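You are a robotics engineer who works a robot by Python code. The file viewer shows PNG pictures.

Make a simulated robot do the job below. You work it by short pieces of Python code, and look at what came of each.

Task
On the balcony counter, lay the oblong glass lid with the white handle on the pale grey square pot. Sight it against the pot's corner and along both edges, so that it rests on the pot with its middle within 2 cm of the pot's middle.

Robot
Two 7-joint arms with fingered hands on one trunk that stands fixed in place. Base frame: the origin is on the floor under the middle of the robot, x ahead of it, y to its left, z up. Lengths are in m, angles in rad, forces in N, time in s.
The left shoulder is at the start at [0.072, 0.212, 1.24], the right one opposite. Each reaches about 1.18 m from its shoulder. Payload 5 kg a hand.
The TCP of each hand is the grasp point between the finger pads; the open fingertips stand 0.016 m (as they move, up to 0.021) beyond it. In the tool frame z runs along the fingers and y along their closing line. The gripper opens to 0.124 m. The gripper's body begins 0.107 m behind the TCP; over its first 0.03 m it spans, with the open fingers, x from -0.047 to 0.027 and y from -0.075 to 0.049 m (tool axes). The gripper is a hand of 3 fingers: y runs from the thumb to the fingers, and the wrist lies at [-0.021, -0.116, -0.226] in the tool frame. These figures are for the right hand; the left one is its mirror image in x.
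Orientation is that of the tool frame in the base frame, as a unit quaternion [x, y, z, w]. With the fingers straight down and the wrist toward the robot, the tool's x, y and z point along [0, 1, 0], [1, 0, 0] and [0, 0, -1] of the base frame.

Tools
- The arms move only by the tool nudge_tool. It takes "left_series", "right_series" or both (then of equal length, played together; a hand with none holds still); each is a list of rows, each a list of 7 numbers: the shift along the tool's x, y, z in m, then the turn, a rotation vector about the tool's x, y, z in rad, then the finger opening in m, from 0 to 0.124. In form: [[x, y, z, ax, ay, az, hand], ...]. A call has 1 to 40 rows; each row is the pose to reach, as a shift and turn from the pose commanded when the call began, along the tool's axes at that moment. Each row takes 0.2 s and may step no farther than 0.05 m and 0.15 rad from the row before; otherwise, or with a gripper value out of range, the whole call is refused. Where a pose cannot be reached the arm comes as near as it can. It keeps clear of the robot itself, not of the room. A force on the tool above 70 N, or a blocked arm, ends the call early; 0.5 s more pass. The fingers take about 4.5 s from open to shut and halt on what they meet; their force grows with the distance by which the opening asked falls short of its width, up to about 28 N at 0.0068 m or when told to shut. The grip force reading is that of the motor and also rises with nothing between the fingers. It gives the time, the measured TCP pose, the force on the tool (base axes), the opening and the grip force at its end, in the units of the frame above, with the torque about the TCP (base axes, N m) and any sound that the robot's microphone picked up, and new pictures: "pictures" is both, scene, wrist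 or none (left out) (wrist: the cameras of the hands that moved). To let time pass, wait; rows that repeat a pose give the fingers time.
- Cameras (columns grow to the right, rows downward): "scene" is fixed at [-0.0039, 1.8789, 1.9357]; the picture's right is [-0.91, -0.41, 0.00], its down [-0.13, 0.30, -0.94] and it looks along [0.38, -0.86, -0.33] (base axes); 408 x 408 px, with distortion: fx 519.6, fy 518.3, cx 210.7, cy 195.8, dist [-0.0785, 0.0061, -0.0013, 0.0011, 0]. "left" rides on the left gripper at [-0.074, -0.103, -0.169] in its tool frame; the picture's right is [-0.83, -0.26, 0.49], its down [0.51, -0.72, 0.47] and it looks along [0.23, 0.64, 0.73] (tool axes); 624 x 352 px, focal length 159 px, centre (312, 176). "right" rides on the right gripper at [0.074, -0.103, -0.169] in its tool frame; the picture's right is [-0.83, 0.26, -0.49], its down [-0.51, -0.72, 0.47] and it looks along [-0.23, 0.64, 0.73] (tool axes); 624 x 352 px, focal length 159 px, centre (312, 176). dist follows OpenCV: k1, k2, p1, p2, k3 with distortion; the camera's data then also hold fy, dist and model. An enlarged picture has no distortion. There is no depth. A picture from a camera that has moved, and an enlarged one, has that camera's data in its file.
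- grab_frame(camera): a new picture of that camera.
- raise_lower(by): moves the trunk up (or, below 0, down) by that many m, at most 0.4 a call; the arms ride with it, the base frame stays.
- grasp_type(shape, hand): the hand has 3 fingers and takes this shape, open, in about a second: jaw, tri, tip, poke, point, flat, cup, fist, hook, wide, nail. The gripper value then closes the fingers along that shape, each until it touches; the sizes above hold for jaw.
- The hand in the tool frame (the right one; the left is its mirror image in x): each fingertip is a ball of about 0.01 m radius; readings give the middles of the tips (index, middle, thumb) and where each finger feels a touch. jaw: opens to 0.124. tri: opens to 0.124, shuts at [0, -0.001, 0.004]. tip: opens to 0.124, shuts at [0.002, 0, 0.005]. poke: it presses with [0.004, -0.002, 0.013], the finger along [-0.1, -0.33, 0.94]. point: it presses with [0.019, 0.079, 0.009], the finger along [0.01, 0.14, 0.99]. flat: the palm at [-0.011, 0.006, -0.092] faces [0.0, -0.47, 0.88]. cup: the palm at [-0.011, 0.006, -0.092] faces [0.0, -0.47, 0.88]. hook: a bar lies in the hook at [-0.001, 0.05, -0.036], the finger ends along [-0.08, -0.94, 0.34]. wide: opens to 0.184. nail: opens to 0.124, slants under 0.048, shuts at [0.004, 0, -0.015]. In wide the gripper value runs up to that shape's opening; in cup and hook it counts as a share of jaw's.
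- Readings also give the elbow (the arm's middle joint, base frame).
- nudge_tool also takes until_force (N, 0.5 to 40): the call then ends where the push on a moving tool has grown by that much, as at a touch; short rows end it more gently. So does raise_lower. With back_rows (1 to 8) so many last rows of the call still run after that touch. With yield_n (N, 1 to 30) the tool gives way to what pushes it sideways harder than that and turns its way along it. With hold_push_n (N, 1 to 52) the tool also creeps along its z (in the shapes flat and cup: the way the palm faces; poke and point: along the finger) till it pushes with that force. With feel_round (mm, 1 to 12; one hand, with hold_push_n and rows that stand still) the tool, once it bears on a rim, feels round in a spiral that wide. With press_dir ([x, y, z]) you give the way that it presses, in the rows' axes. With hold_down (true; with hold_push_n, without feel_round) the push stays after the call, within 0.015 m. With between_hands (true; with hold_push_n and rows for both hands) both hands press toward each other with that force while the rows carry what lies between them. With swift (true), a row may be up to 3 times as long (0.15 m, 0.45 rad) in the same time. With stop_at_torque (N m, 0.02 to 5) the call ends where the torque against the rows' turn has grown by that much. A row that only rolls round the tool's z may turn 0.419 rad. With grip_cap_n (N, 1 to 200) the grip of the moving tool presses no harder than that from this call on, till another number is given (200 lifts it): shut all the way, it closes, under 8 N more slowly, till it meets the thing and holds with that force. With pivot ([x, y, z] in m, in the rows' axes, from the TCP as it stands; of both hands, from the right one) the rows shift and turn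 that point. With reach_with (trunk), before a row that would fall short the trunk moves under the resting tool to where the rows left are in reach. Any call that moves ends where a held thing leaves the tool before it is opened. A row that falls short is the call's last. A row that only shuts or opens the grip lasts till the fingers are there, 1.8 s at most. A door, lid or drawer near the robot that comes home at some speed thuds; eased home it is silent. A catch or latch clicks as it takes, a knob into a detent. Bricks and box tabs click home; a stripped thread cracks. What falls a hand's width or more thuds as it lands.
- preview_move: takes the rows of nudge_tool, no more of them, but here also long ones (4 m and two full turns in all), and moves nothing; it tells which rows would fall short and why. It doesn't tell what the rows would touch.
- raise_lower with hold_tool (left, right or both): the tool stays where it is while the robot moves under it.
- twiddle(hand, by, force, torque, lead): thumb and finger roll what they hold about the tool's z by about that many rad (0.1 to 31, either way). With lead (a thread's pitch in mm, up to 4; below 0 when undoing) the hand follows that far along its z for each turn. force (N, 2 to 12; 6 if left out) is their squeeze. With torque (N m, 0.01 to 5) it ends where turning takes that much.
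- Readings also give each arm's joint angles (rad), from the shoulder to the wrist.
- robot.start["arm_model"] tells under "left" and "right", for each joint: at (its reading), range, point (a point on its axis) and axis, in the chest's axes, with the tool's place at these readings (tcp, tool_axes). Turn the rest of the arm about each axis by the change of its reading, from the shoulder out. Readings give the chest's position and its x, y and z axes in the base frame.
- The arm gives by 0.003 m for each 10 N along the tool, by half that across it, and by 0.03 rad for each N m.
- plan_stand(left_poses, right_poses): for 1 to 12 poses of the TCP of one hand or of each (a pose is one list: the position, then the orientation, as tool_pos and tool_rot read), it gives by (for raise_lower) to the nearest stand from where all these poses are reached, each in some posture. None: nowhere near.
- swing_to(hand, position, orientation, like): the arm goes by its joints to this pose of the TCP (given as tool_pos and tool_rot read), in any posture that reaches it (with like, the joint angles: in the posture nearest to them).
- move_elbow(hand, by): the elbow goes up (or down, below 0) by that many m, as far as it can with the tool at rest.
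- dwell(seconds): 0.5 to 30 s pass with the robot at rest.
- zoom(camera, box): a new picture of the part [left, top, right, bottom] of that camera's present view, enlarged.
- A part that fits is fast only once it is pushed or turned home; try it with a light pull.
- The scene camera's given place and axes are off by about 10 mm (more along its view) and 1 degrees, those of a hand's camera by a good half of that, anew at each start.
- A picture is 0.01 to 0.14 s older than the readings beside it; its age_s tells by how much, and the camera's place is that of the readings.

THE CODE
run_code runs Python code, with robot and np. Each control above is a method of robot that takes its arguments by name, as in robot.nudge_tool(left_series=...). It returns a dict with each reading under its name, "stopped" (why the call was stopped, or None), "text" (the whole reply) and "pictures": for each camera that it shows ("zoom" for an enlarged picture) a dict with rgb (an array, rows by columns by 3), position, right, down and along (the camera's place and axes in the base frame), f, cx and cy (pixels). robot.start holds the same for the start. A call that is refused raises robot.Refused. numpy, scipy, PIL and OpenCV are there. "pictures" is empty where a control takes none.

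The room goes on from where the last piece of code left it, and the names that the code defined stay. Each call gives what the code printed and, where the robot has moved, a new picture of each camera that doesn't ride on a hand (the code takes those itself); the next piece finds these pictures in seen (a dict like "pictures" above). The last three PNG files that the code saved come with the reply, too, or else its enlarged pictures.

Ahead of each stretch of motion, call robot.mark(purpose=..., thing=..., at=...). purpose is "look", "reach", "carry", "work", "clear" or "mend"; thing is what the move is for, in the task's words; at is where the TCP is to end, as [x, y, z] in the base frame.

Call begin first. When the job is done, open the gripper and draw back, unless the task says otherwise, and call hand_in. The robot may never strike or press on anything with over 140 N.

Request:
begin()

```text
The code runs in /workdir/runs/start0.
clock: 0.0
left_tool_pos: [0.6858, 0.4216, 1.4021]
left_tool_rot: [0.707, 0.707, 0.0, 0.0]
left_ft_force: [-0.2, -0.7, 1.1]
left_wrist_torque: [-0.02, 0.0, 0.04]
left_gripper_width: 0.1239
left_grasp_force: 0.1
left_shape: jaw
left_fingertips: [[-0.0089, 0.0713, 0.0041], [0.0159, 0.0704, 0.0053], [-0.0003, -0.0714, 0.0013]]
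left_joint angles: [2.004, 0.935, -0.552, 1.665, 1.189, -2.011, 0.44]
left_elbow: [0.3721, 0.5842, 1.2563]
right_tool_pos: [0.7205, -0.2066, 1.385]
right_tool_rot: [0.707, 0.707, -0.001, 0.0]
right_ft_force: [-0.4, 0.3, -0.4]
right_wrist_torque: [-0.03, -0.03, 0.0]
right_gripper_width: 0.1237
right_grasp_force: 0.1
right_shape: jaw
right_fingertips: [[0.0091, 0.0708, 0.0044], [-0.0159, 0.0719, 0.0052], [-0.0002, -0.0711, 0.0019]]
right_joint angles: [2.089, 0.672, -0.759, 1.74, 1.143, -2.011, 0.78]
right_elbow: [0.4608, -0.4909, 1.2842]
trunk travel left (down, up): [-0.434, 0.129]
chest position: [0.0531, -0.001, 1.2494]
chest axes: [[0.8901, 0.0, -0.4558], [0.0, 1.0, 0.0], [0.4558, 0.0, 0.8901]]
at 0 s; pictures: scene
```

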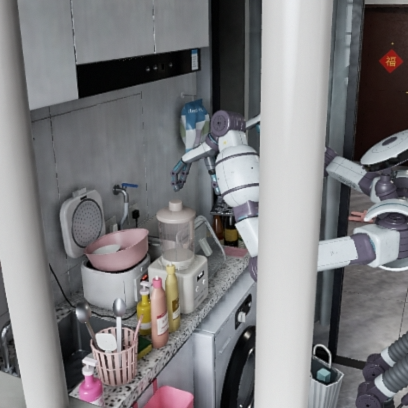

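```python
from PIL import Image
print(robot.start.keys())
print(robot.start['arm_model'])
def save(p,name,scale=1):
    im=Image.fromarray(np.asarray(p['rgb']).astype(np.uint8))
    if scale!=1: im=im.resize((int(im.width*scale),int(im.height*scale)),Image.LANCZOS)
    im.save(name)
P={}
for c in ['scene','left','right']:
    r=robot.grab_frame(camera=c)
    p=r['pictures'][c];P[c]=p
    print(c,{k:v for k,v in p.items() if k!='rgb'})
    save(p,c+'0.png',2)
```

```text
dict_keys(['stopped', 'text', 'clock', 'left_tool_pos', 'left_tool_rot', 'left_ft_force', 'left_wrist_torque', 'left_gripper_width', 'left_grasp_force', 'left_shape', 'left_fingertips', 'left_joint angles', 'left_elbow', 'right_tool_pos', 'right_tool_rot', 'right_ft_force', 'right_wrist_torque', 'right_gripper_width', 'right_grasp_force', 'right_shape', 'right_fingertips', 'right_joint angles', 'right_elbow', 'trunk travel left (down, up)', 'chest position', 'chest axes', 'pictures', 'arm_model'])
{'left': {'at': [2.00329, 0.93462, -0.5517, 1.66522, 1.18805, -2.0101, 0.44035], 'range': [[-1.15192, 2.96706], [-0.40143, 2.56563], [-2.56563, 2.56563], [0.03491, 2.51327], [-2.86234, 2.86234], [-2.00713, 2.00713], [-3.00197, 3.00197]], 'point': [[0.02, 0.1279, 0.0], [0.02, 0.2117, 0.0], [0.0974, 0.3272, 0.0357], [0.279, 0.5854, 0.1532], [0.2948, 0.5586, 0.2957], [0.2873, 0.4427, 0.5726], [0.3367, 0.4427, 0.5486]], 'axis': [[0.0, -1.0, 0.0], [-0.4191, 0.0, 0.9079], [-0.5394, -0.8044, -0.249], [0.8417, -0.5059, -0.1888], [0.0251, 0.3858, -0.9222], [-0.1861, -0.9046, -0.3835], [-0.8996, -0.0001, 0.4367]], 'slides': [False, False, False, False, False, False, False], 'tcp': [0.4931, 0.4214, 0.4246], 'tool_axes': [[-0.0001, 1.0, 0.0], [0.8901, 0.0, 0.4557], [0.4557, 0.0, -0.8901]]}, 'right': {'at': [2.08968, 0.67213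, -0.75992, 1.73957, 1.14284, -2.0101, 0.77946], 'range': [[-1.15192, 2.96706], [-0.40143, 2.56563], [-2.56563, 2.56563], [0.03491, 2.51327], [-2.86234, 2.86234], [-2.00713, 2.00713], [-3.00197, 3.00197]], 'point': [[0.02, -0.128, 0.0], [0.02, -0.2117, 0.0], [0.1175, -0.3011, 0.0557], [0.3455, -0.4903, 0.2159], [0.3553, -0.4192, 0.3428], [0.3249, -0.2282, 0.5725], [0.3744, -0.2282, 0.5485]], 'axis': [[0.0, -1.0, 0.0], [0.4959, 0.0, -0.8684], [0.6795, -0.6227, 0.388], [-0.7336, -0.5672, 0.3743], [-0.1013, 0.636, 0.765], [0.3069, -0.7115, 0.6321], [0.8996, 0.0001, -0.4367]], 'slides': [False, False, False, False, False, False, False], 'tcp': [0.5307, -0.2068, 0.4246], 'tool_axes': [[0.0001, 1.0, 0.0004], [0.8902, -0.0003, 0.4556], [0.4556, 0.0003, -0.8902]]}}
scene {'position': array([-0.0039,  1.8789,  1.9357]), 'right': array([-0.9136, -0.4066,  0.    ]), 'down': array([-0.1349,  0.3031, -0.9434]), 'along': array([ 0.3835, -0.8619, -0.3317]), 'f': 519.6, 'cx': 210.7, 'cy': 195.8, 'fy': 518.3, 'dist': array([-0.0785,  0.0061, -0.0013,  0.0011,  0.    ]), 'model': 'radial', 'age_s': 0.091}
left {'position': array([0.5838, 0.3473, 1.5717]), 'right': array([-0.2619, -0.8305, -0.4916]), 'down': array([-0.7212,  0.5069, -0.4721]), 'along': array([ 0.6413,  0.2309, -0.7318]), 'f': 159.3, 'cx': 312.0, 'cy': 176.0, 'age_s': 0.033}
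right {'position': array([ 0.6183, -0.134 ,  1.5552]), 'right': array([ 0.2607, -0.8302,  0.4926]), 'down': array([-0.7219, -0.5066, -0.4715]), 'along': array([ 0.641 , -0.2327, -0.7314]), 'f': 159.3, 'cx': 312.0, 'cy': 176.0, 'age_s': 0.055}
at 0 s; pictures: scene0.png, left0.png, right0.png
```

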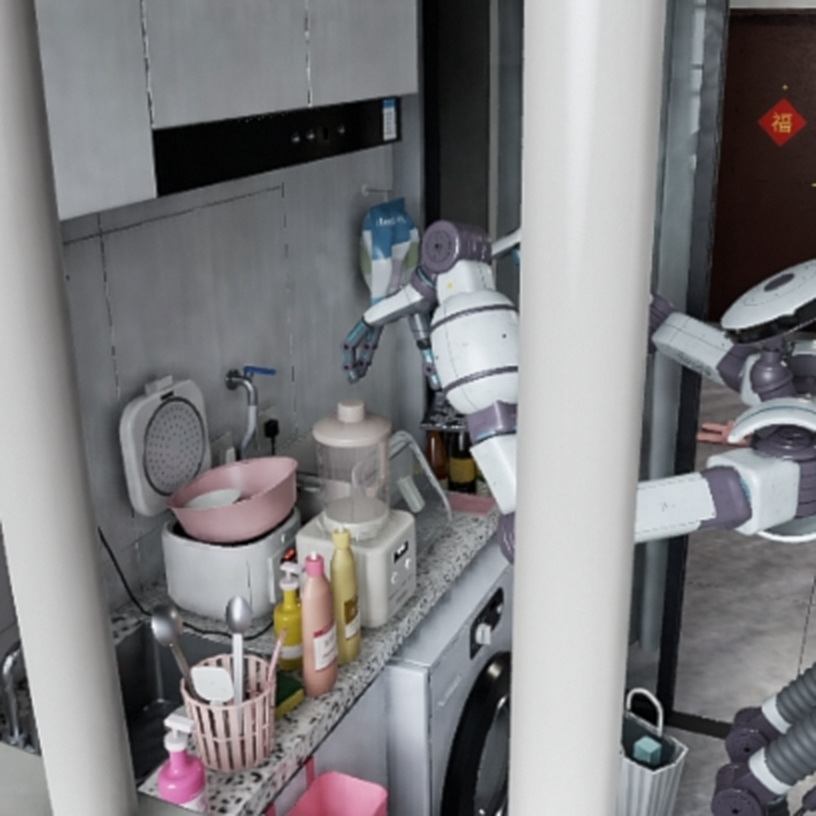

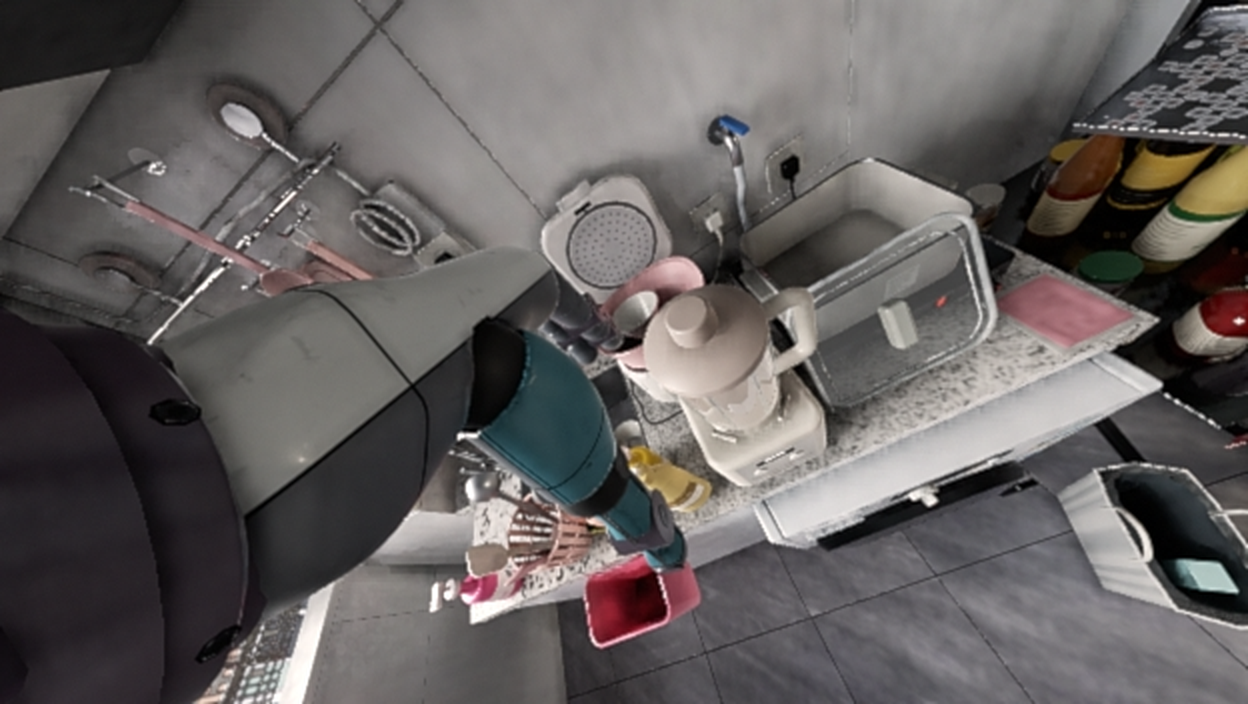

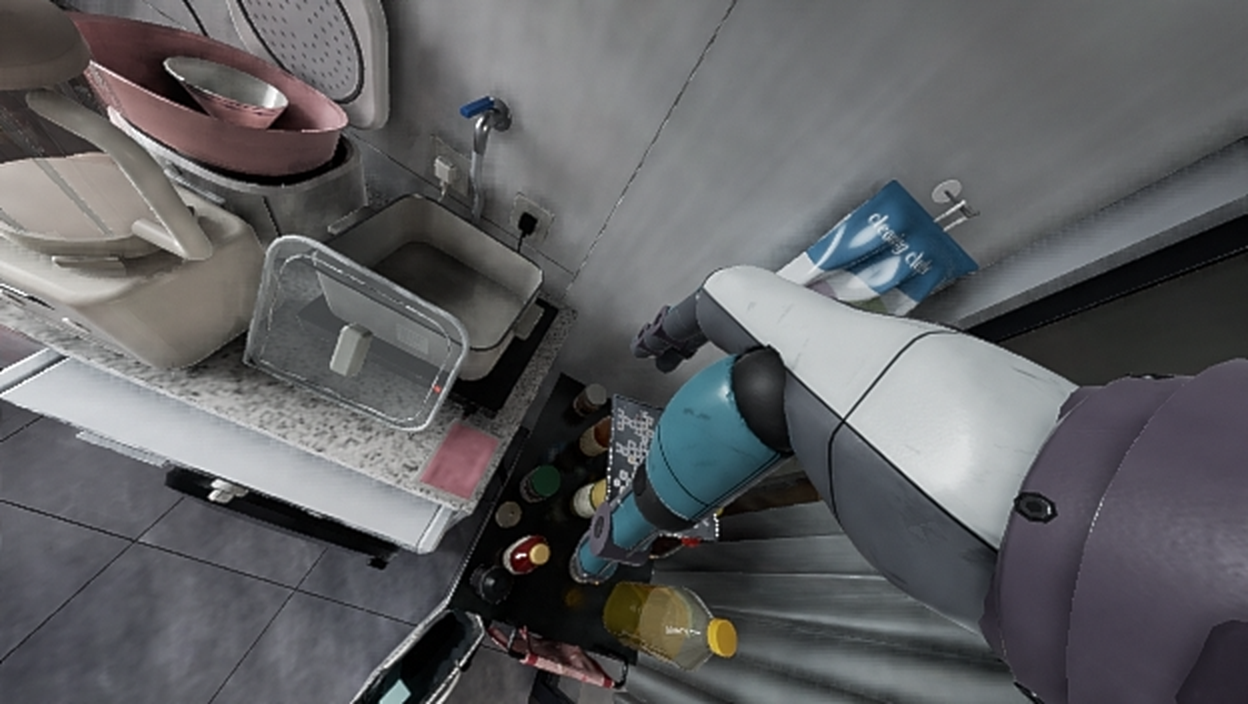

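```python
Z={}
def zoom(cam,box,name):
    r=robot.zoom(camera=cam,box=box)
    p=r['pictures']['zoom'];Z[name]=p
    print(name,p['rgb'].shape,{k:v for k,v in p.items() if k!='rgb'})
    save(p,name+'.png')
    return p
zoom('left',[360,65,520,225],'zl0')
zoom('right',[115,80,295,240],'zr0')
zoom('scene',[160,190,260,290],'zs0')
```

```text
zl0 (352, 624, 3) {'position': array([0.5838, 0.3473, 1.5717]), 'right': array([-0.2619, -0.8305, -0.4916]), 'down': array([-0.7212,  0.5069, -0.4721]), 'along': array([ 0.6413,  0.2309, -0.7318]), 'f': 350.5, 'cx': 30.4, 'cy': 244.2, 'age_s': 0.033}
zr0 (352, 624, 3) {'position': array([ 0.6183, -0.134 ,  1.5552]), 'right': array([ 0.2607, -0.8302,  0.4926]), 'down': array([-0.7219, -0.5066, -0.4715]), 'along': array([ 0.641 , -0.2327, -0.7314]), 'f': 350.5, 'cx': 547.4, 'cy': 211.2, 'age_s': 0.055}
zs0 (408, 408, 3) {'position': array([-0.0039,  1.8789,  1.9357]), 'right': array([-0.9136, -0.4066,  0.    ]), 'down': array([-0.1349,  0.3031, -0.9434]), 'along': array([ 0.3835, -0.8619, -0.3317]), 'f': 2107.2, 'cx': 206.8, 'cy': 23.4, 'age_s': 0.091}
at 0 s; pictures: zl0.png, zr0.png, zs0.png
```

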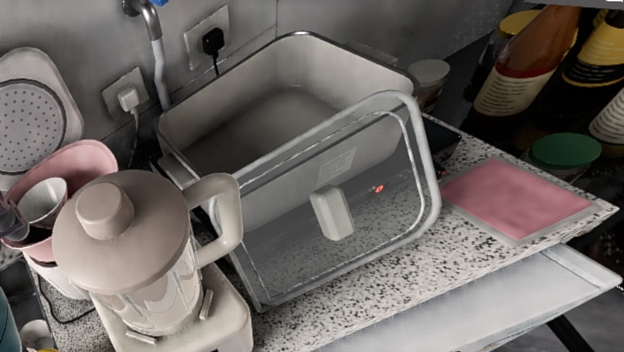

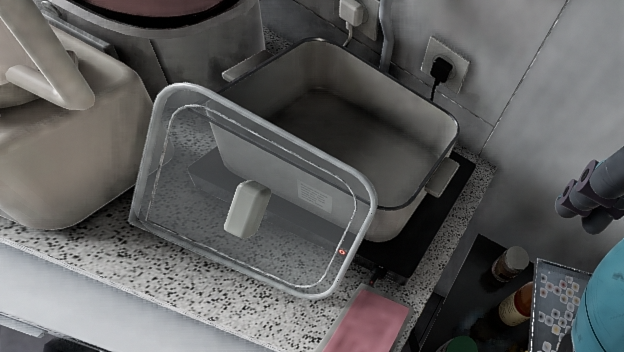

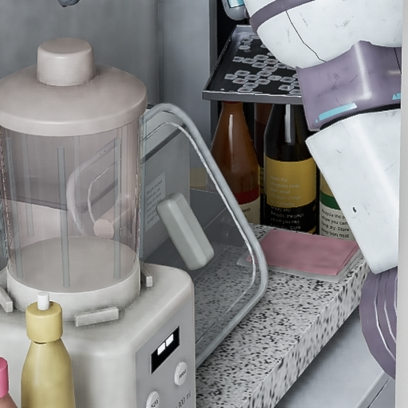

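```python
import cv2
def mosaic(cam,box,S=6):
    # returns pic dict for box at S x
    l,t,r_,b=box
    base=robot.grab_frame(camera=cam)['pictures'][cam]
    H,W=base['rgb'].shape[:2]
    w,h=W/S,H/S
    f=base['f']*S; cx=(base['cx']-l)*S; cy=(base['cy']-t)*S
    OW,OH=int((r_-l)*S),int((b-t)*S)
    out=np.zeros((OH,OW,3),np.uint8)
    nx=int(np.ceil((r_-l)/(w-4)-1e-6)); ny=int(np.ceil((b-t)/(h-4)-1e-6))
    xs=np.linspace(l,r_-w,nx) if nx>1 else [l]
    ys=np.linspace(t,b-h,ny) if ny>1 else [t]
    for y in ys:
        for x in xs:
            bx=[int(round(x)),int(round(y)),int(round(x+w)),int(round(y+h))]
            p=robot.zoom(camera=cam,box=bx)['pictures']['zoom']
            s=f/p['f']
            M=np.array([[s,0,cx-s*p['cx']+0.5*s-0.5],[0,s,cy-s*p['cy']+0.5*s-0.5]])
            im=cv2.warpAffine(np.asarray(p['rgb']).astype(np.uint8),M,(OW,OH),flags=cv2.INTER_LINEAR)
            m=cv2.warpAffine(np.full(p['rgb'].shape[:2],255,np.uint8),M,(OW,OH),flags=cv2.INTER_LINEAR)>250
            out[m]=im[m]
    d={k:p[k] for k in ['position','right','down','along']}
    d.update(rgb=out,f=f,cx=cx,cy=cy)
    return d
ML=mosaic('left',[360,70,520,215]); save(ML,'ML.png')
MR=mosaic('right',[115,85,290,225]); save(MR,'MR.png')
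MS=mosaic('scene',[130,195,260,300]); save(MS,'MS.png')
for m in (ML,MR,MS): print({k:v for k,v in m.items() if k!='rgb'})
```

```text
{'position': array([0.5838, 0.3473, 1.5717]), 'right': array([-0.2619, -0.8305, -0.4916]), 'down': array([-0.7212,  0.5069, -0.4721]), 'along': array([ 0.6413,  0.2309, -0.7318]), 'f': 955.8000000000001, 'cx': -288.0, 'cy': 636.0}
{'position': array([ 0.6183, -0.134 ,  1.5552]), 'right': array([ 0.2607, -0.8302,  0.4926]), 'down': array([-0.7219, -0.5066, -0.4715]), 'along': array([ 0.641 , -0.2327, -0.7314]), 'f': 955.8000000000001, 'cx': 1182.0, 'cy': 546.0}
{'position': array([-0.0039,  1.8789,  1.9357]), 'right': array([-0.9136, -0.4066,  0.    ]), 'down': array([-0.1349,  0.3031, -0.9434]), 'along': array([ 0.3835, -0.8619, -0.3317]), 'f': 3117.6000000000004, 'cx': 484.19999999999993, 'cy': 4.800000000000068}
at 0 s; pictures: ML.png, MR.png, MS.png
```

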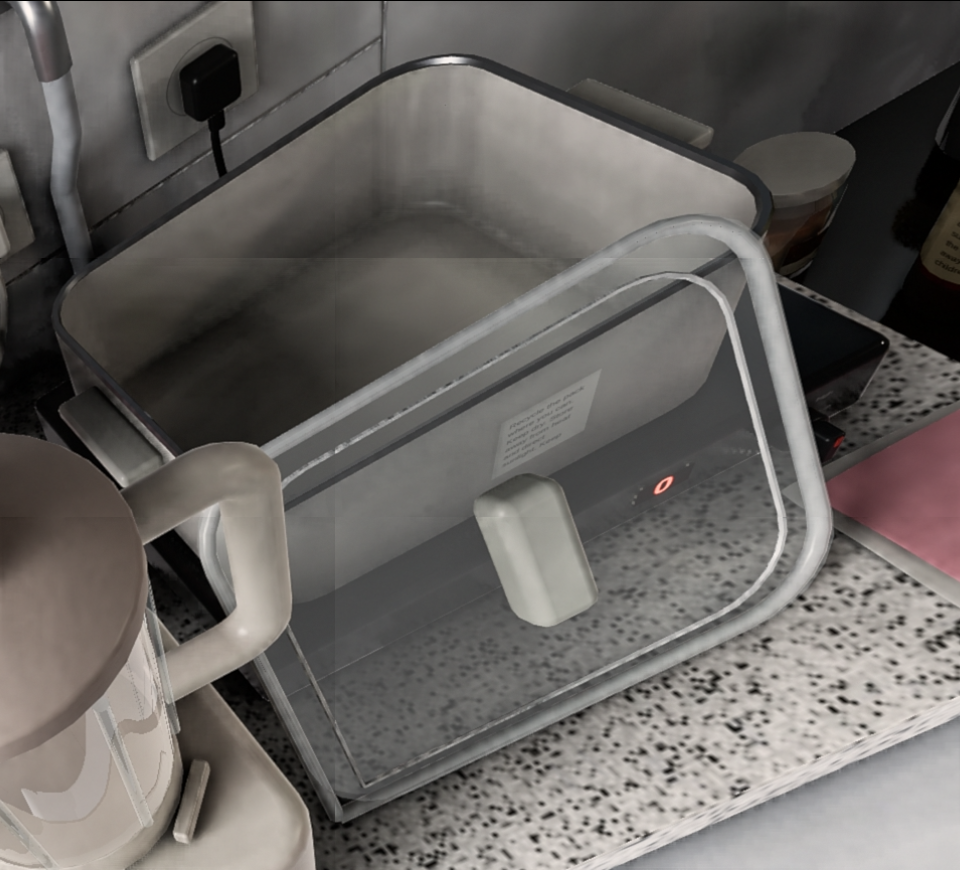

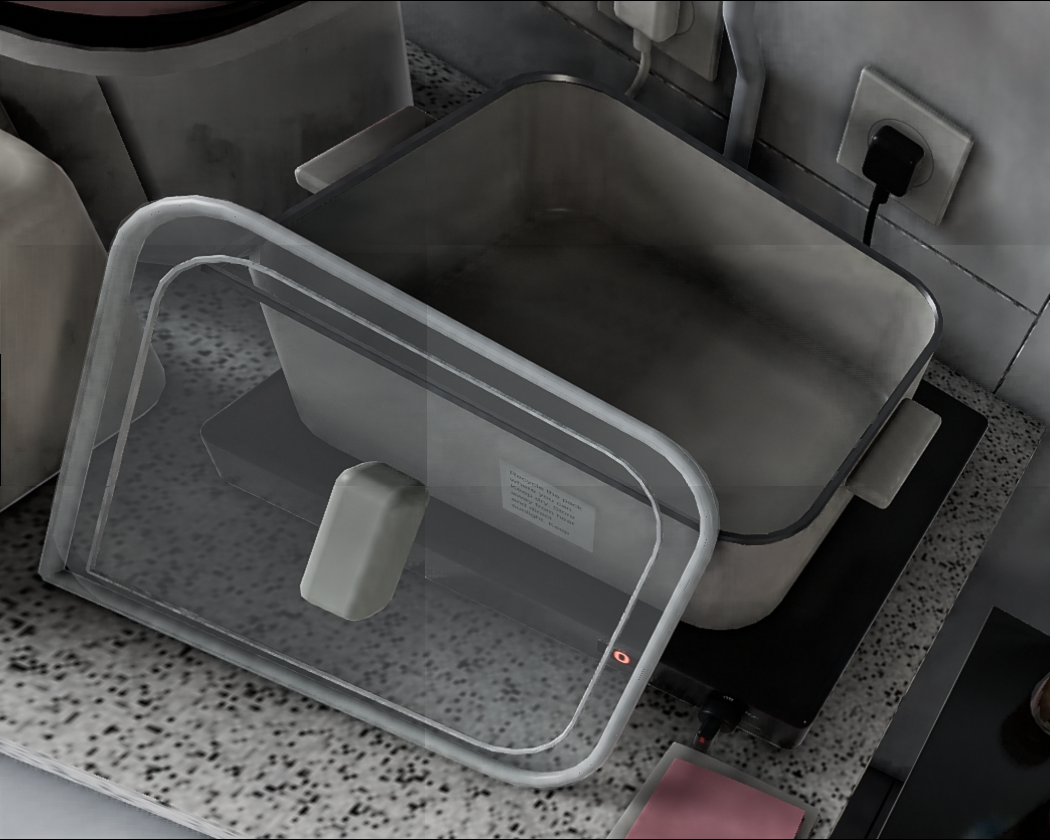

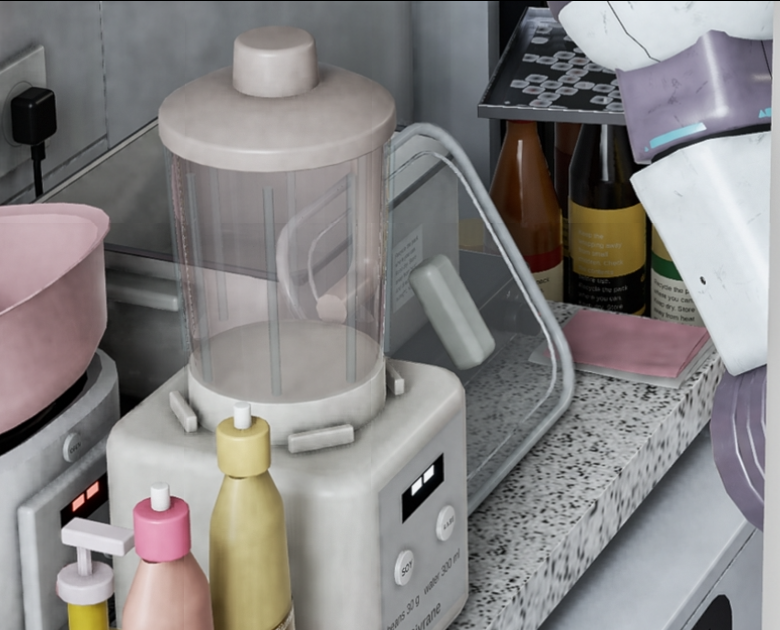

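```python
from scipy.spatial.transform import Rotation as Rot
from scipy.optimize import least_squares
np.set_printoptions(precision=4,suppress=True,linewidth=160)
def ray(p,uv):
    d=np.array(p['along'])+np.array(p['right'])*(uv[0]-p['cx'])/p['f']+np.array(p['down'])*(uv[1]-p['cy'])/p['f']
    return np.array(p['position']),d/np.linalg.norm(d)
def proj(p,X):
    X=np.asarray(X,float)-np.array(p['position'])
    z=X@np.array(p['along'])
    return np.stack([p['cx']+p['f']*(X@np.array(p['right']))/z,p['cy']+p['f']*(X@np.array(p['down']))/z],-1)
def tri(obs):
    A=np.zeros((3,3));b=np.zeros(3)
    for p,uv in obs:
        o,d=ray(p,uv);M=np.eye(3)-np.outer(d,d);A+=M;b+=M@o
    X=np.linalg.solve(A,b)
    return X,[np.round(proj(p,X)-uv,1) for p,uv in obs]
def onz(p,uv,z):
    o,d=ray(p,uv);return o+d*(z-o[2])/d[2]
C={'red':((664,485),(622,657)),
'sharp_in':((364,785),(90,571)),
'sharp_out':((338,822),(42,578)),
'labTR':((601,370),(594,510)),'labBR':((585,427),(593,552)),'labTL':((505,420),(499,459)),'labBL':((492,479),(503,505)),
'sockTL':((131,57),(866,66)),'sockBL':((150,160),(838,160)),
'hobFR':((884,342),(806,722)),'plugred':((838,440),(702,740)),
'clothcorner':((784,489),(675,742)),
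}
for k,(a,b) in C.items():
    print(k,*tri([(ML,a),(MR,b)]))
def crop(p,box,name,s=4):
    l,t,r,b=box
    im=Image.fromarray(p['rgb'][t:b,l:r]).resize(((r-l)*s,(b-t)*s),Image.BICUBIC)
    im.save(name)
crop(ML,[440,450,640,650],'a.png');crop(MR,[270,440,470,640],'b.png');crop(MS,[360,210,560,410],'c.png')
```

```text
red [ 0.8515 -0.0227  0.9436] [array([4. , 3.8]), array([ 2.7, -4.4])]
sharp_in [0.7771 0.2029 0.9301] [array([4.4, 5.1]), array([ 5.6, -6.3])]
sharp_out [0.7696 0.2237 0.9119] [array([4.6, 5.4]), array([ 6.1, -6.6])]
labTR [0.8731 0.0134 1.0531] [array([5.1, 5.4]), array([ 3.8, -6.2])]
labBR [0.874  0.0126 1.0057] [array([4.6, 4.8]), array([ 3.4, -5.5])]
labTL [0.8724 0.0621 1.0559] [array([5.3, 5.9]), array([ 4.4, -6.8])]
labBL [0.8738 0.0631 1.0049] [array([3.6, 4. ]), array([ 3.1, -4.6])]
sockTL [1.2145 0.0578 1.1334] [array([3.1, 6. ]), array([ 2.9, -6.2])]
sockBL [1.2148 0.0579 1.0494] [array([2.6, 4.5]), array([ 2.4, -4.7])]
hobFR [ 0.8576 -0.1335  0.9648] [array([4.1, 3.4]), array([ 2.1, -3.9])]
plugred [ 0.8263 -0.0879  0.9504] [array([5.4, 4.4]), array([ 2.9, -5.1])]
clothcorner [ 0.8287 -0.073   0.9176] [array([4.1, 3.5]), array([ 2.4, -4.1])]
at 0 s; pictures: a.png, b.png, c.png
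```

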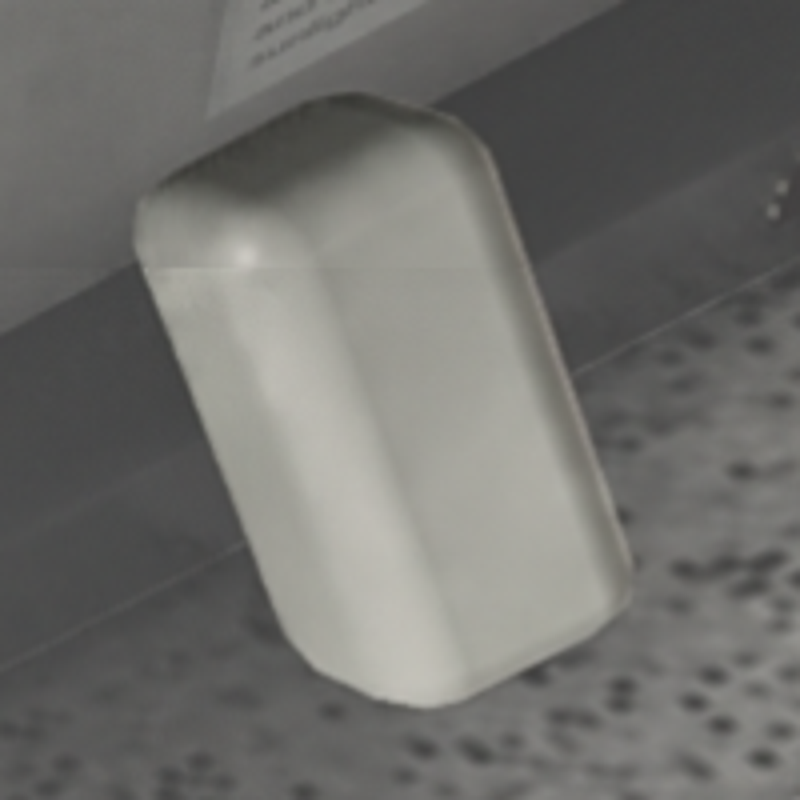

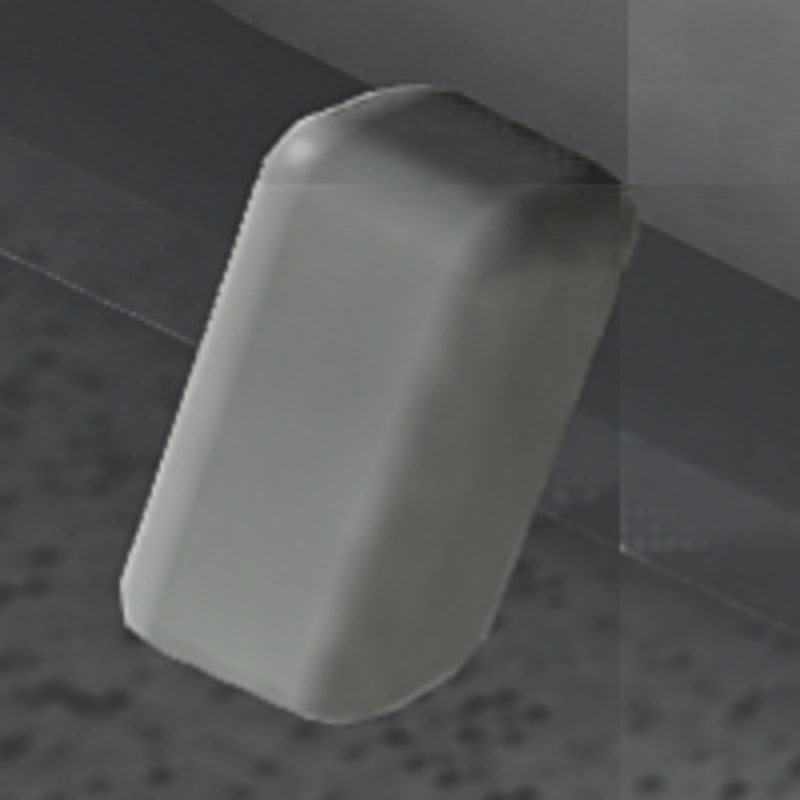

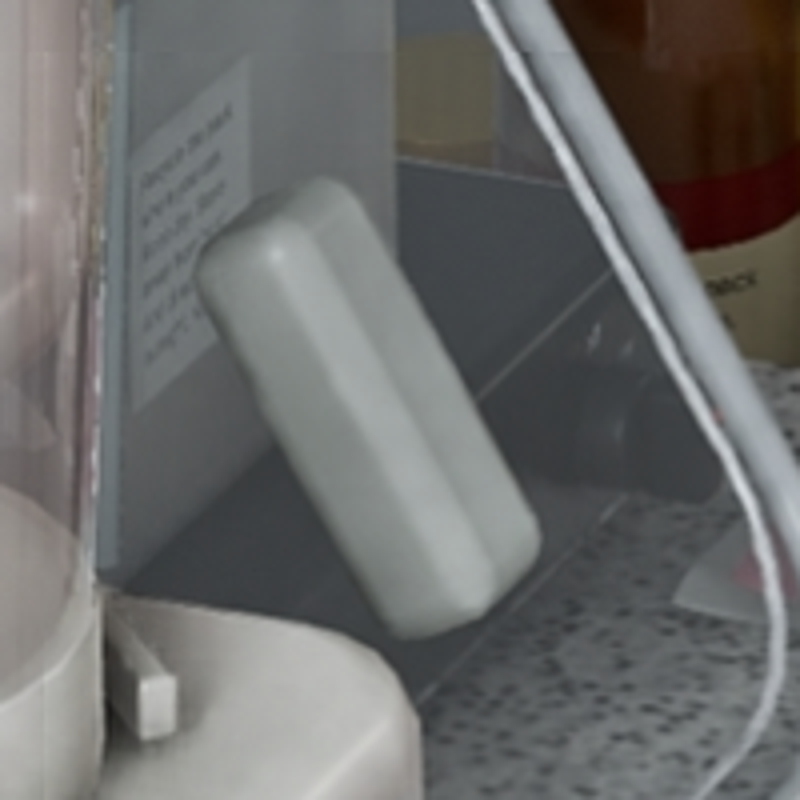

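```python
def camR(p): return np.array([p['right'],p['down'],p['along']],float).T
def corr(p,c):
    # c: rotation (cam frame), shift (cam frame)
    R=camR(p); u,_,vt=np.linalg.svd(R); R=u@vt
    R2=R@Rot.from_rotvec(c[:3]).as_matrix()
    q=dict(p); q['position']=np.array(p['position'])+R@c[3:6]
    q['right'],q['down'],q['along']=R2.T
    return q
def rrect(a,b,r,n=14,sharp=None):
    pts=[]
    for i,(sx,sy) in enumerate([(1,1),(-1,1),(-1,-1),(1,-1)]):
        rr=1e-4 if i==sharp else r
        th=np.linspace(i*np.pi/2,(i+1)*np.pi/2,n)
        pts.append(np.stack([sx*(a-rr)+rr*np.cos(th),sy*(b-rr)+rr*np.sin(th),0*th],1))
    pts=np.vstack(pts); return np.vstack([pts,pts[:1]])
def pdist(poly,pts):
    pts=np.asarray(pts,float)
    A=poly[:-1][None];B=poly[1:][None];Pp=pts[:,None]
    D=B-A; t=np.clip(((Pp-A)*D).sum(-1)/((D*D).sum(-1)+1e-12),0,1)
    V=Pp-(A+t[...,None]*D); d=np.linalg.norm(V,axis=-1); i=d.argmin(1); k=np.arange(len(pts))
    s=np.sign(D[0,i,0]*V[k,i,1]-D[0,i,1]*V[k,i,0])
    return d[k,i]*s
inL=[(364,785),(330,712),(291,630),(290,481),(340,448),(450,388),(560,326),(630,285),(665,274),(700,281),(725,303),(742,360),(762,440),(781,520),(778,560),(760,587),(725,611),(600,672),(480,730)]
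inR=[(90,571),(110,480),(135,385),(160,295),(178,268),(210,259),(250,265),(330,307),(430,357),(520,405),(620,460),(650,495),(659,530),(640,580),(605,660),(575,725),(550,746),(520,751),(485,743),(400,706),(300,662),(200,618)]
inS=[(440,158),(468,190),(500,250),(535,315),(553,365),(550,405),(530,428),(490,468),(400,172),(313,250),(312,280)]
rimL=[(338,812),(300,745),(265,678),(215,570),(208,530),(270,452),(400,378),(500,320),(600,263),(650,234),(700,224),(740,240),(765,285),(790,380),(815,490),(820,540),(800,585),(760,617),(650,670),(500,742),(400,790)]
rimR=[(52,572),(75,460),(100,345),(125,245),(150,215),(190,206),(240,218),(330,268),(450,333),(560,392),(660,448),(695,485),(708,525),(690,580),(650,665),(605,750),(575,775),(535,780),(490,767),(400,728),(300,683),(200,640)]
rimS=[(400,140),(422,128),(450,145),(490,215),(530,288),(563,350),(569,385),(555,420),(480,497)]
potL=[(57,318),(68,288),(100,262),(220,182),(330,108),(390,73),(450,60),(490,66),(560,97),(650,135),(730,172),(760,195),(764,215),(720,262),(640,307),(500,388),(400,447),(300,505),(160,440),(110,385),(70,345)]
potR=[(300,210),(400,152),(500,92),(550,78),(600,87),(700,147),(800,208),(900,272),(932,300),(938,330),(900,395),(850,465),(810,520),(770,538),(730,537),(690,521),(600,474),(500,420),(400,366),(300,313),(258,285),(252,262)]
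potS=[(150,126),(50,197),(110,248),(170,257)]
CS={'labTR':(422,224),'labTL':(393,249),'labBL':(393.5,313),'clothcorner':(528,361),'red':(539,314)}
hL=np.array([(135,225),(150,195),(230,148),(340,93),(420,100),(475,130),(500,190),(570,380),(632,570),(625,610),(540,660),(440,708),(380,700),(310,665),(280,620),(210,440),(145,275)])/4+[440,450]
hR=np.array([(265,160),(300,118),(400,86),(450,90),(540,135),(620,180),(637,225),(560,440),(490,630),(455,675),(350,722),(290,712),(200,672),(128,625),(120,585),(190,380)])/4+[270,440]
hS=np.array([(197,270),(215,240),(310,180),(345,185),(440,355),(535,520),(538,560),(490,612),(410,638),(385,620),(290,460),(210,310)])/4+[360,210]
from scipy.spatial import ConvexHull
_s=np.array([[np.cos(a)*np.cos(b),np.sin(a)*np.cos(b),np.sin(b)] for a in np.linspace(0,2*np.pi,16,endpoint=False) for b in np.linspace(-np.pi/2,np.pi/2,9)])
def rbox(h,r):
    cs=np.array([[i,j,k] for i in(-1,1) for j in(-1,1) for k in(-1,1)])*(np.array(h)-r)
    return (cs[:,None]+r*_s[None]).reshape(-1,3)
def hull(uv):
    h=ConvexHull(uv).vertices; return uv[np.r_[h,h[0]]]
# lid frame: x up the slope, y left, z outward normal
def unpack(x):
    return dict(cL=x[0:6],cR=x[6:12],cS=x[12:18],lp=x[18:21],lr=x[21:24],rim=x[24:27],inn=x[27:31],pp=x[31:34],pyaw=x[34],pot=x[35:38],hc=x[38:41],hh=x[41:44],hr=x[44])
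x0=np.r_[np.zeros(18),[.83,.06,1.02],[0,-1.05,0],[.12,.16,.04],[.10,.14,.035,.01],[.99,.04,1.09],0,[.12,.16,.04],[0,0,.025],[.04,.015,.012],.006]
def models(u):
    R=Rot.from_rotvec(u['lr']).as_matrix()
    rim=rrect(*u['rim'],sharp=1)@R.T+u['lp']
    inn=(rrect(*u['inn'][:3],sharp=1)+[0,0,u['inn'][3]])@R.T+u['lp']
    pot=rrect(*u['pot'])@Rot.from_euler('z',u['pyaw']).as_matrix().T+u['pp']
    han=(rbox(u['hh'],u['hr'])+u['hc'])@R.T+u['lp']
    return rim,inn,pot,han
def res0(x):
    u=unpack(x); L=corr(ML,u['cL']);R_=corr(MR,u['cR']);S=corr(MS,u['cS'])
    rim,inn,pot,han=models(u)
    r=[u['cL'][:3]/.007,u['cL'][3:]/.004,u['cR'][:3]/.007,u['cR'][3:]/.004,u['cS'][:3]/.012,u['cS'][3:]/[.007,.007,.015]]
    for c,a,b,d,h in [(L,rimL,inL,potL,hL),(R_,rimR,inR,potR,hR),(S,rimS,inS,potS,hS)]:
        r+=[pdist(proj(c,rim),a)/2.5,pdist(proj(c,inn),b)/1.5,pdist(proj(c,pot),d)/1.5,pdist(hull(proj(c,han)),h)/1.]
    for k,(a,b) in C.items():
        obs=[(L,a),(R_,b)]+([(S,CS[k])] if k in CS else [])
        X,_=tri(obs)
        r+=[(proj(p,X)-uv)/1.5 for p,uv in obs]
    return np.concatenate(r)
sol=least_squares(res0,x0,loss='soft_l1',x_scale=0.01)
x1=sol.x;U=unpack(x1)
sd=unpack(np.sqrt(np.diag(np.linalg.inv(sol.jac.T@sol.jac))))
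for k in U: print(k,U[k],'+-',sd[k])
print(np.sqrt(np.mean(sol.fun**2)))
def overlay(p,curves,name,pts=[]):
    im=np.ascontiguousarray(p['rgb']).copy()
    for c,col in curves:
        cv2.polylines(im,[np.round(c*16).astype(np.int32)],False,col,1,cv2.LINE_AA,4)
    for q in pts: cv2.circle(im,tuple(int(round(v)) for v in q),3,(255,0,255),1)
    Image.fromarray(im).save(name)
rim,inn,pot,han=models(U)
for p,c,n in [(ML,'cL','a'),(MR,'cR','b'),(MS,'cS','c')]:
    q=corr(p,U[c]);overlay(q,[(proj(q,rim),(255,0,0)),(proj(q,inn),(0,255,0)),(proj(q,pot),(255,255,0)),(hull(proj(q,han)),(0,255,255))],n+'.png')
```

```text
cL [-0.0041  0.001   0.0069  0.0012 -0.0003  0.0009] +- [0.0046 0.0042 0.0044 0.0034 0.0031 0.0031]
cR [-0.005  -0.0047  0.0095  0.0005 -0.0024 -0.0013] +- [0.0044 0.0054 0.0046 0.0035 0.0037 0.0033]
cS [ 0.0059  0.      0.0089  0.0043  0.0044 -0.0023] +- [0.0037 0.0039 0.0061 0.0074 0.0076 0.0136]
lp [0.8267 0.091  1.0191] +- [0.0045 0.0036 0.0056]
lr [ 0.0023 -1.0418  0.0012] +- [0.0049 0.0068 0.0052]
rim [0.1145 0.1349 0.0448] +- [0.0011 0.0011 0.0016]
inn [0.0986 0.1155 0.0387 0.0033] +- [0.001  0.0009 0.0012 0.0005]
pp [0.9913 0.0617 1.084 ] +- [0.0053 0.004  0.0053]
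pyaw 0.00390694141245764 +- 0.006769304853596114
pot [0.118  0.1381 0.0402] +- [0.0011 0.0011 0.0014]
hc [0.0005 0.     0.0163] +- [0.0005 0.0003 0.0006]
hh [0.0401 0.0163 0.0126] +- [0.0005 0.0003 0.0004]
hr 0.008317303926667258 +- 0.0009592009087985139
3.1121204110081635
at 0 s; pictures: a.png, b.png, c.png
```

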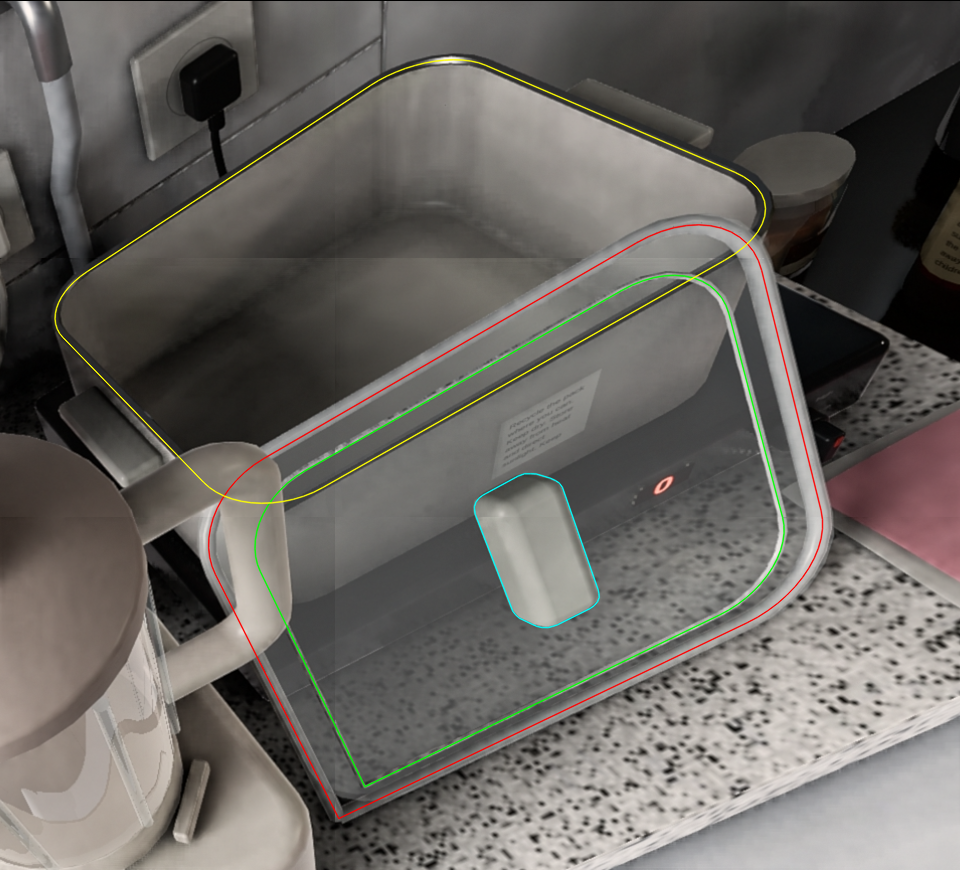

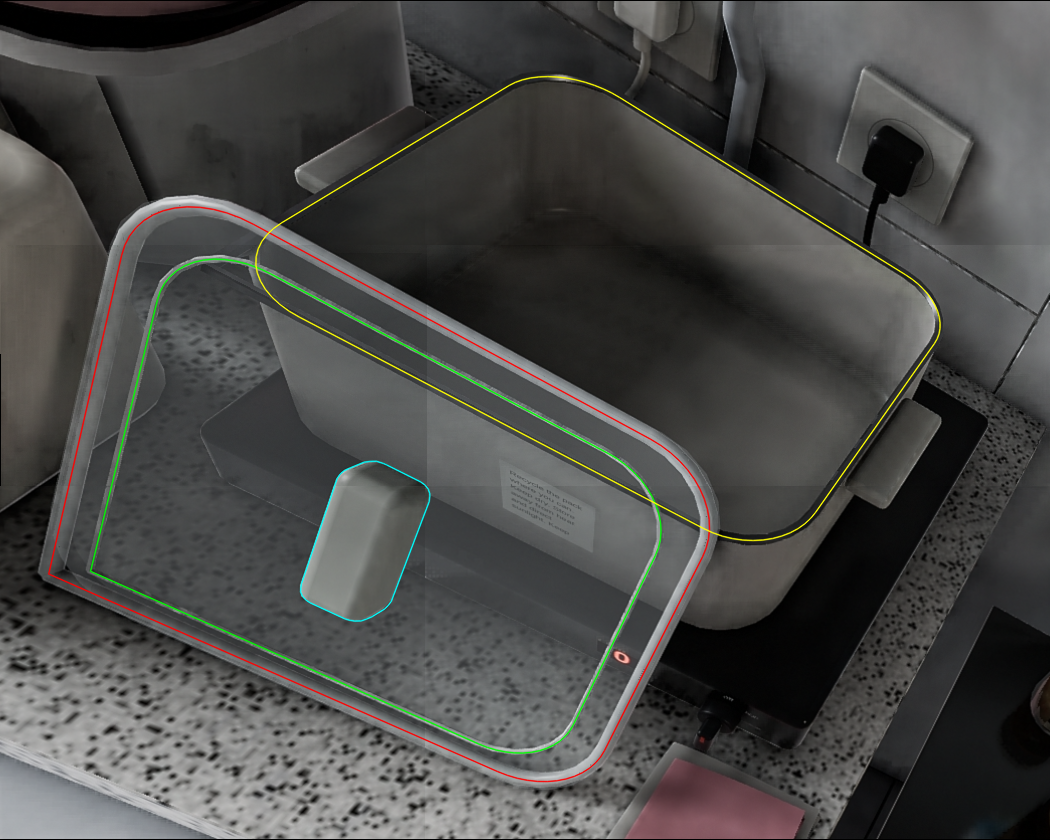

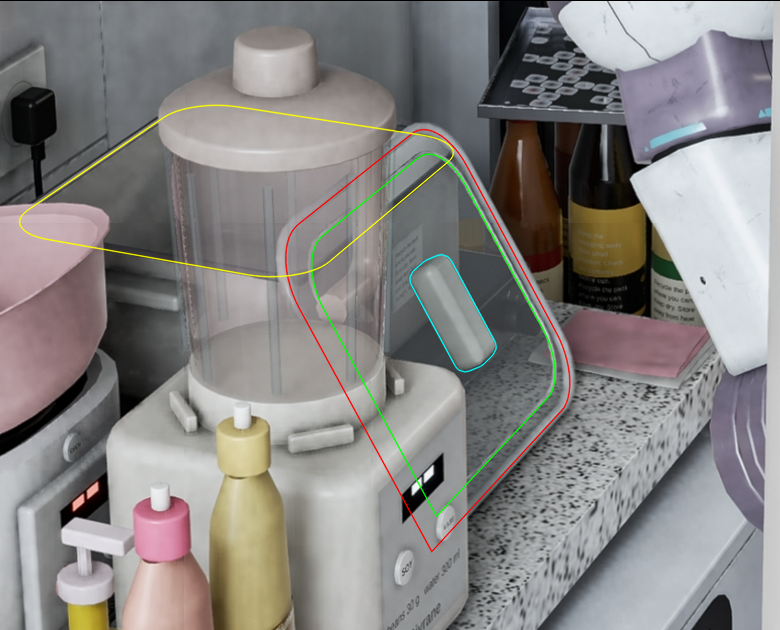

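```python
CS['plugred']=CS.pop('red')
sol=least_squares(res0,x1,loss='soft_l1',x_scale=0.01)
x1=sol.x;U=unpack(x1)
for k in U: print(k,U[k])
print(np.sqrt(np.mean(sol.fun**2)))
WL=mosaic('left',[230,0,624,330],3); save(WL,'a.png')
WR=mosaic('right',[0,0,400,352],3); save(WR,'b.png')
WS=mosaic('scene',[10,20,290,340],3); save(WS,'c.png')
```

```text
cL [-0.0043  0.0006  0.0073  0.0013 -0.0005  0.0007]
cR [-0.0048 -0.0047  0.0093  0.0004 -0.0025 -0.0013]
cS [ 0.0063  0.0001  0.0082  0.004   0.0053 -0.0024]
lp [0.8267 0.0911 1.0191]
lr [ 0.0022 -1.042   0.0012]
rim [0.1145 0.1349 0.0448]
inn [0.0986 0.1155 0.0387 0.0033]
pp [0.9913 0.0618 1.084 ]
pyaw 0.0039040868247048515
pot [0.118  0.1381 0.0402]
hc [0.0005 0.     0.0163]
hh [0.0402 0.0163 0.0126]
hr 0.008341733043422122
0.9566434471454972
at 0 s; pictures: a.png, b.png, c.png
```

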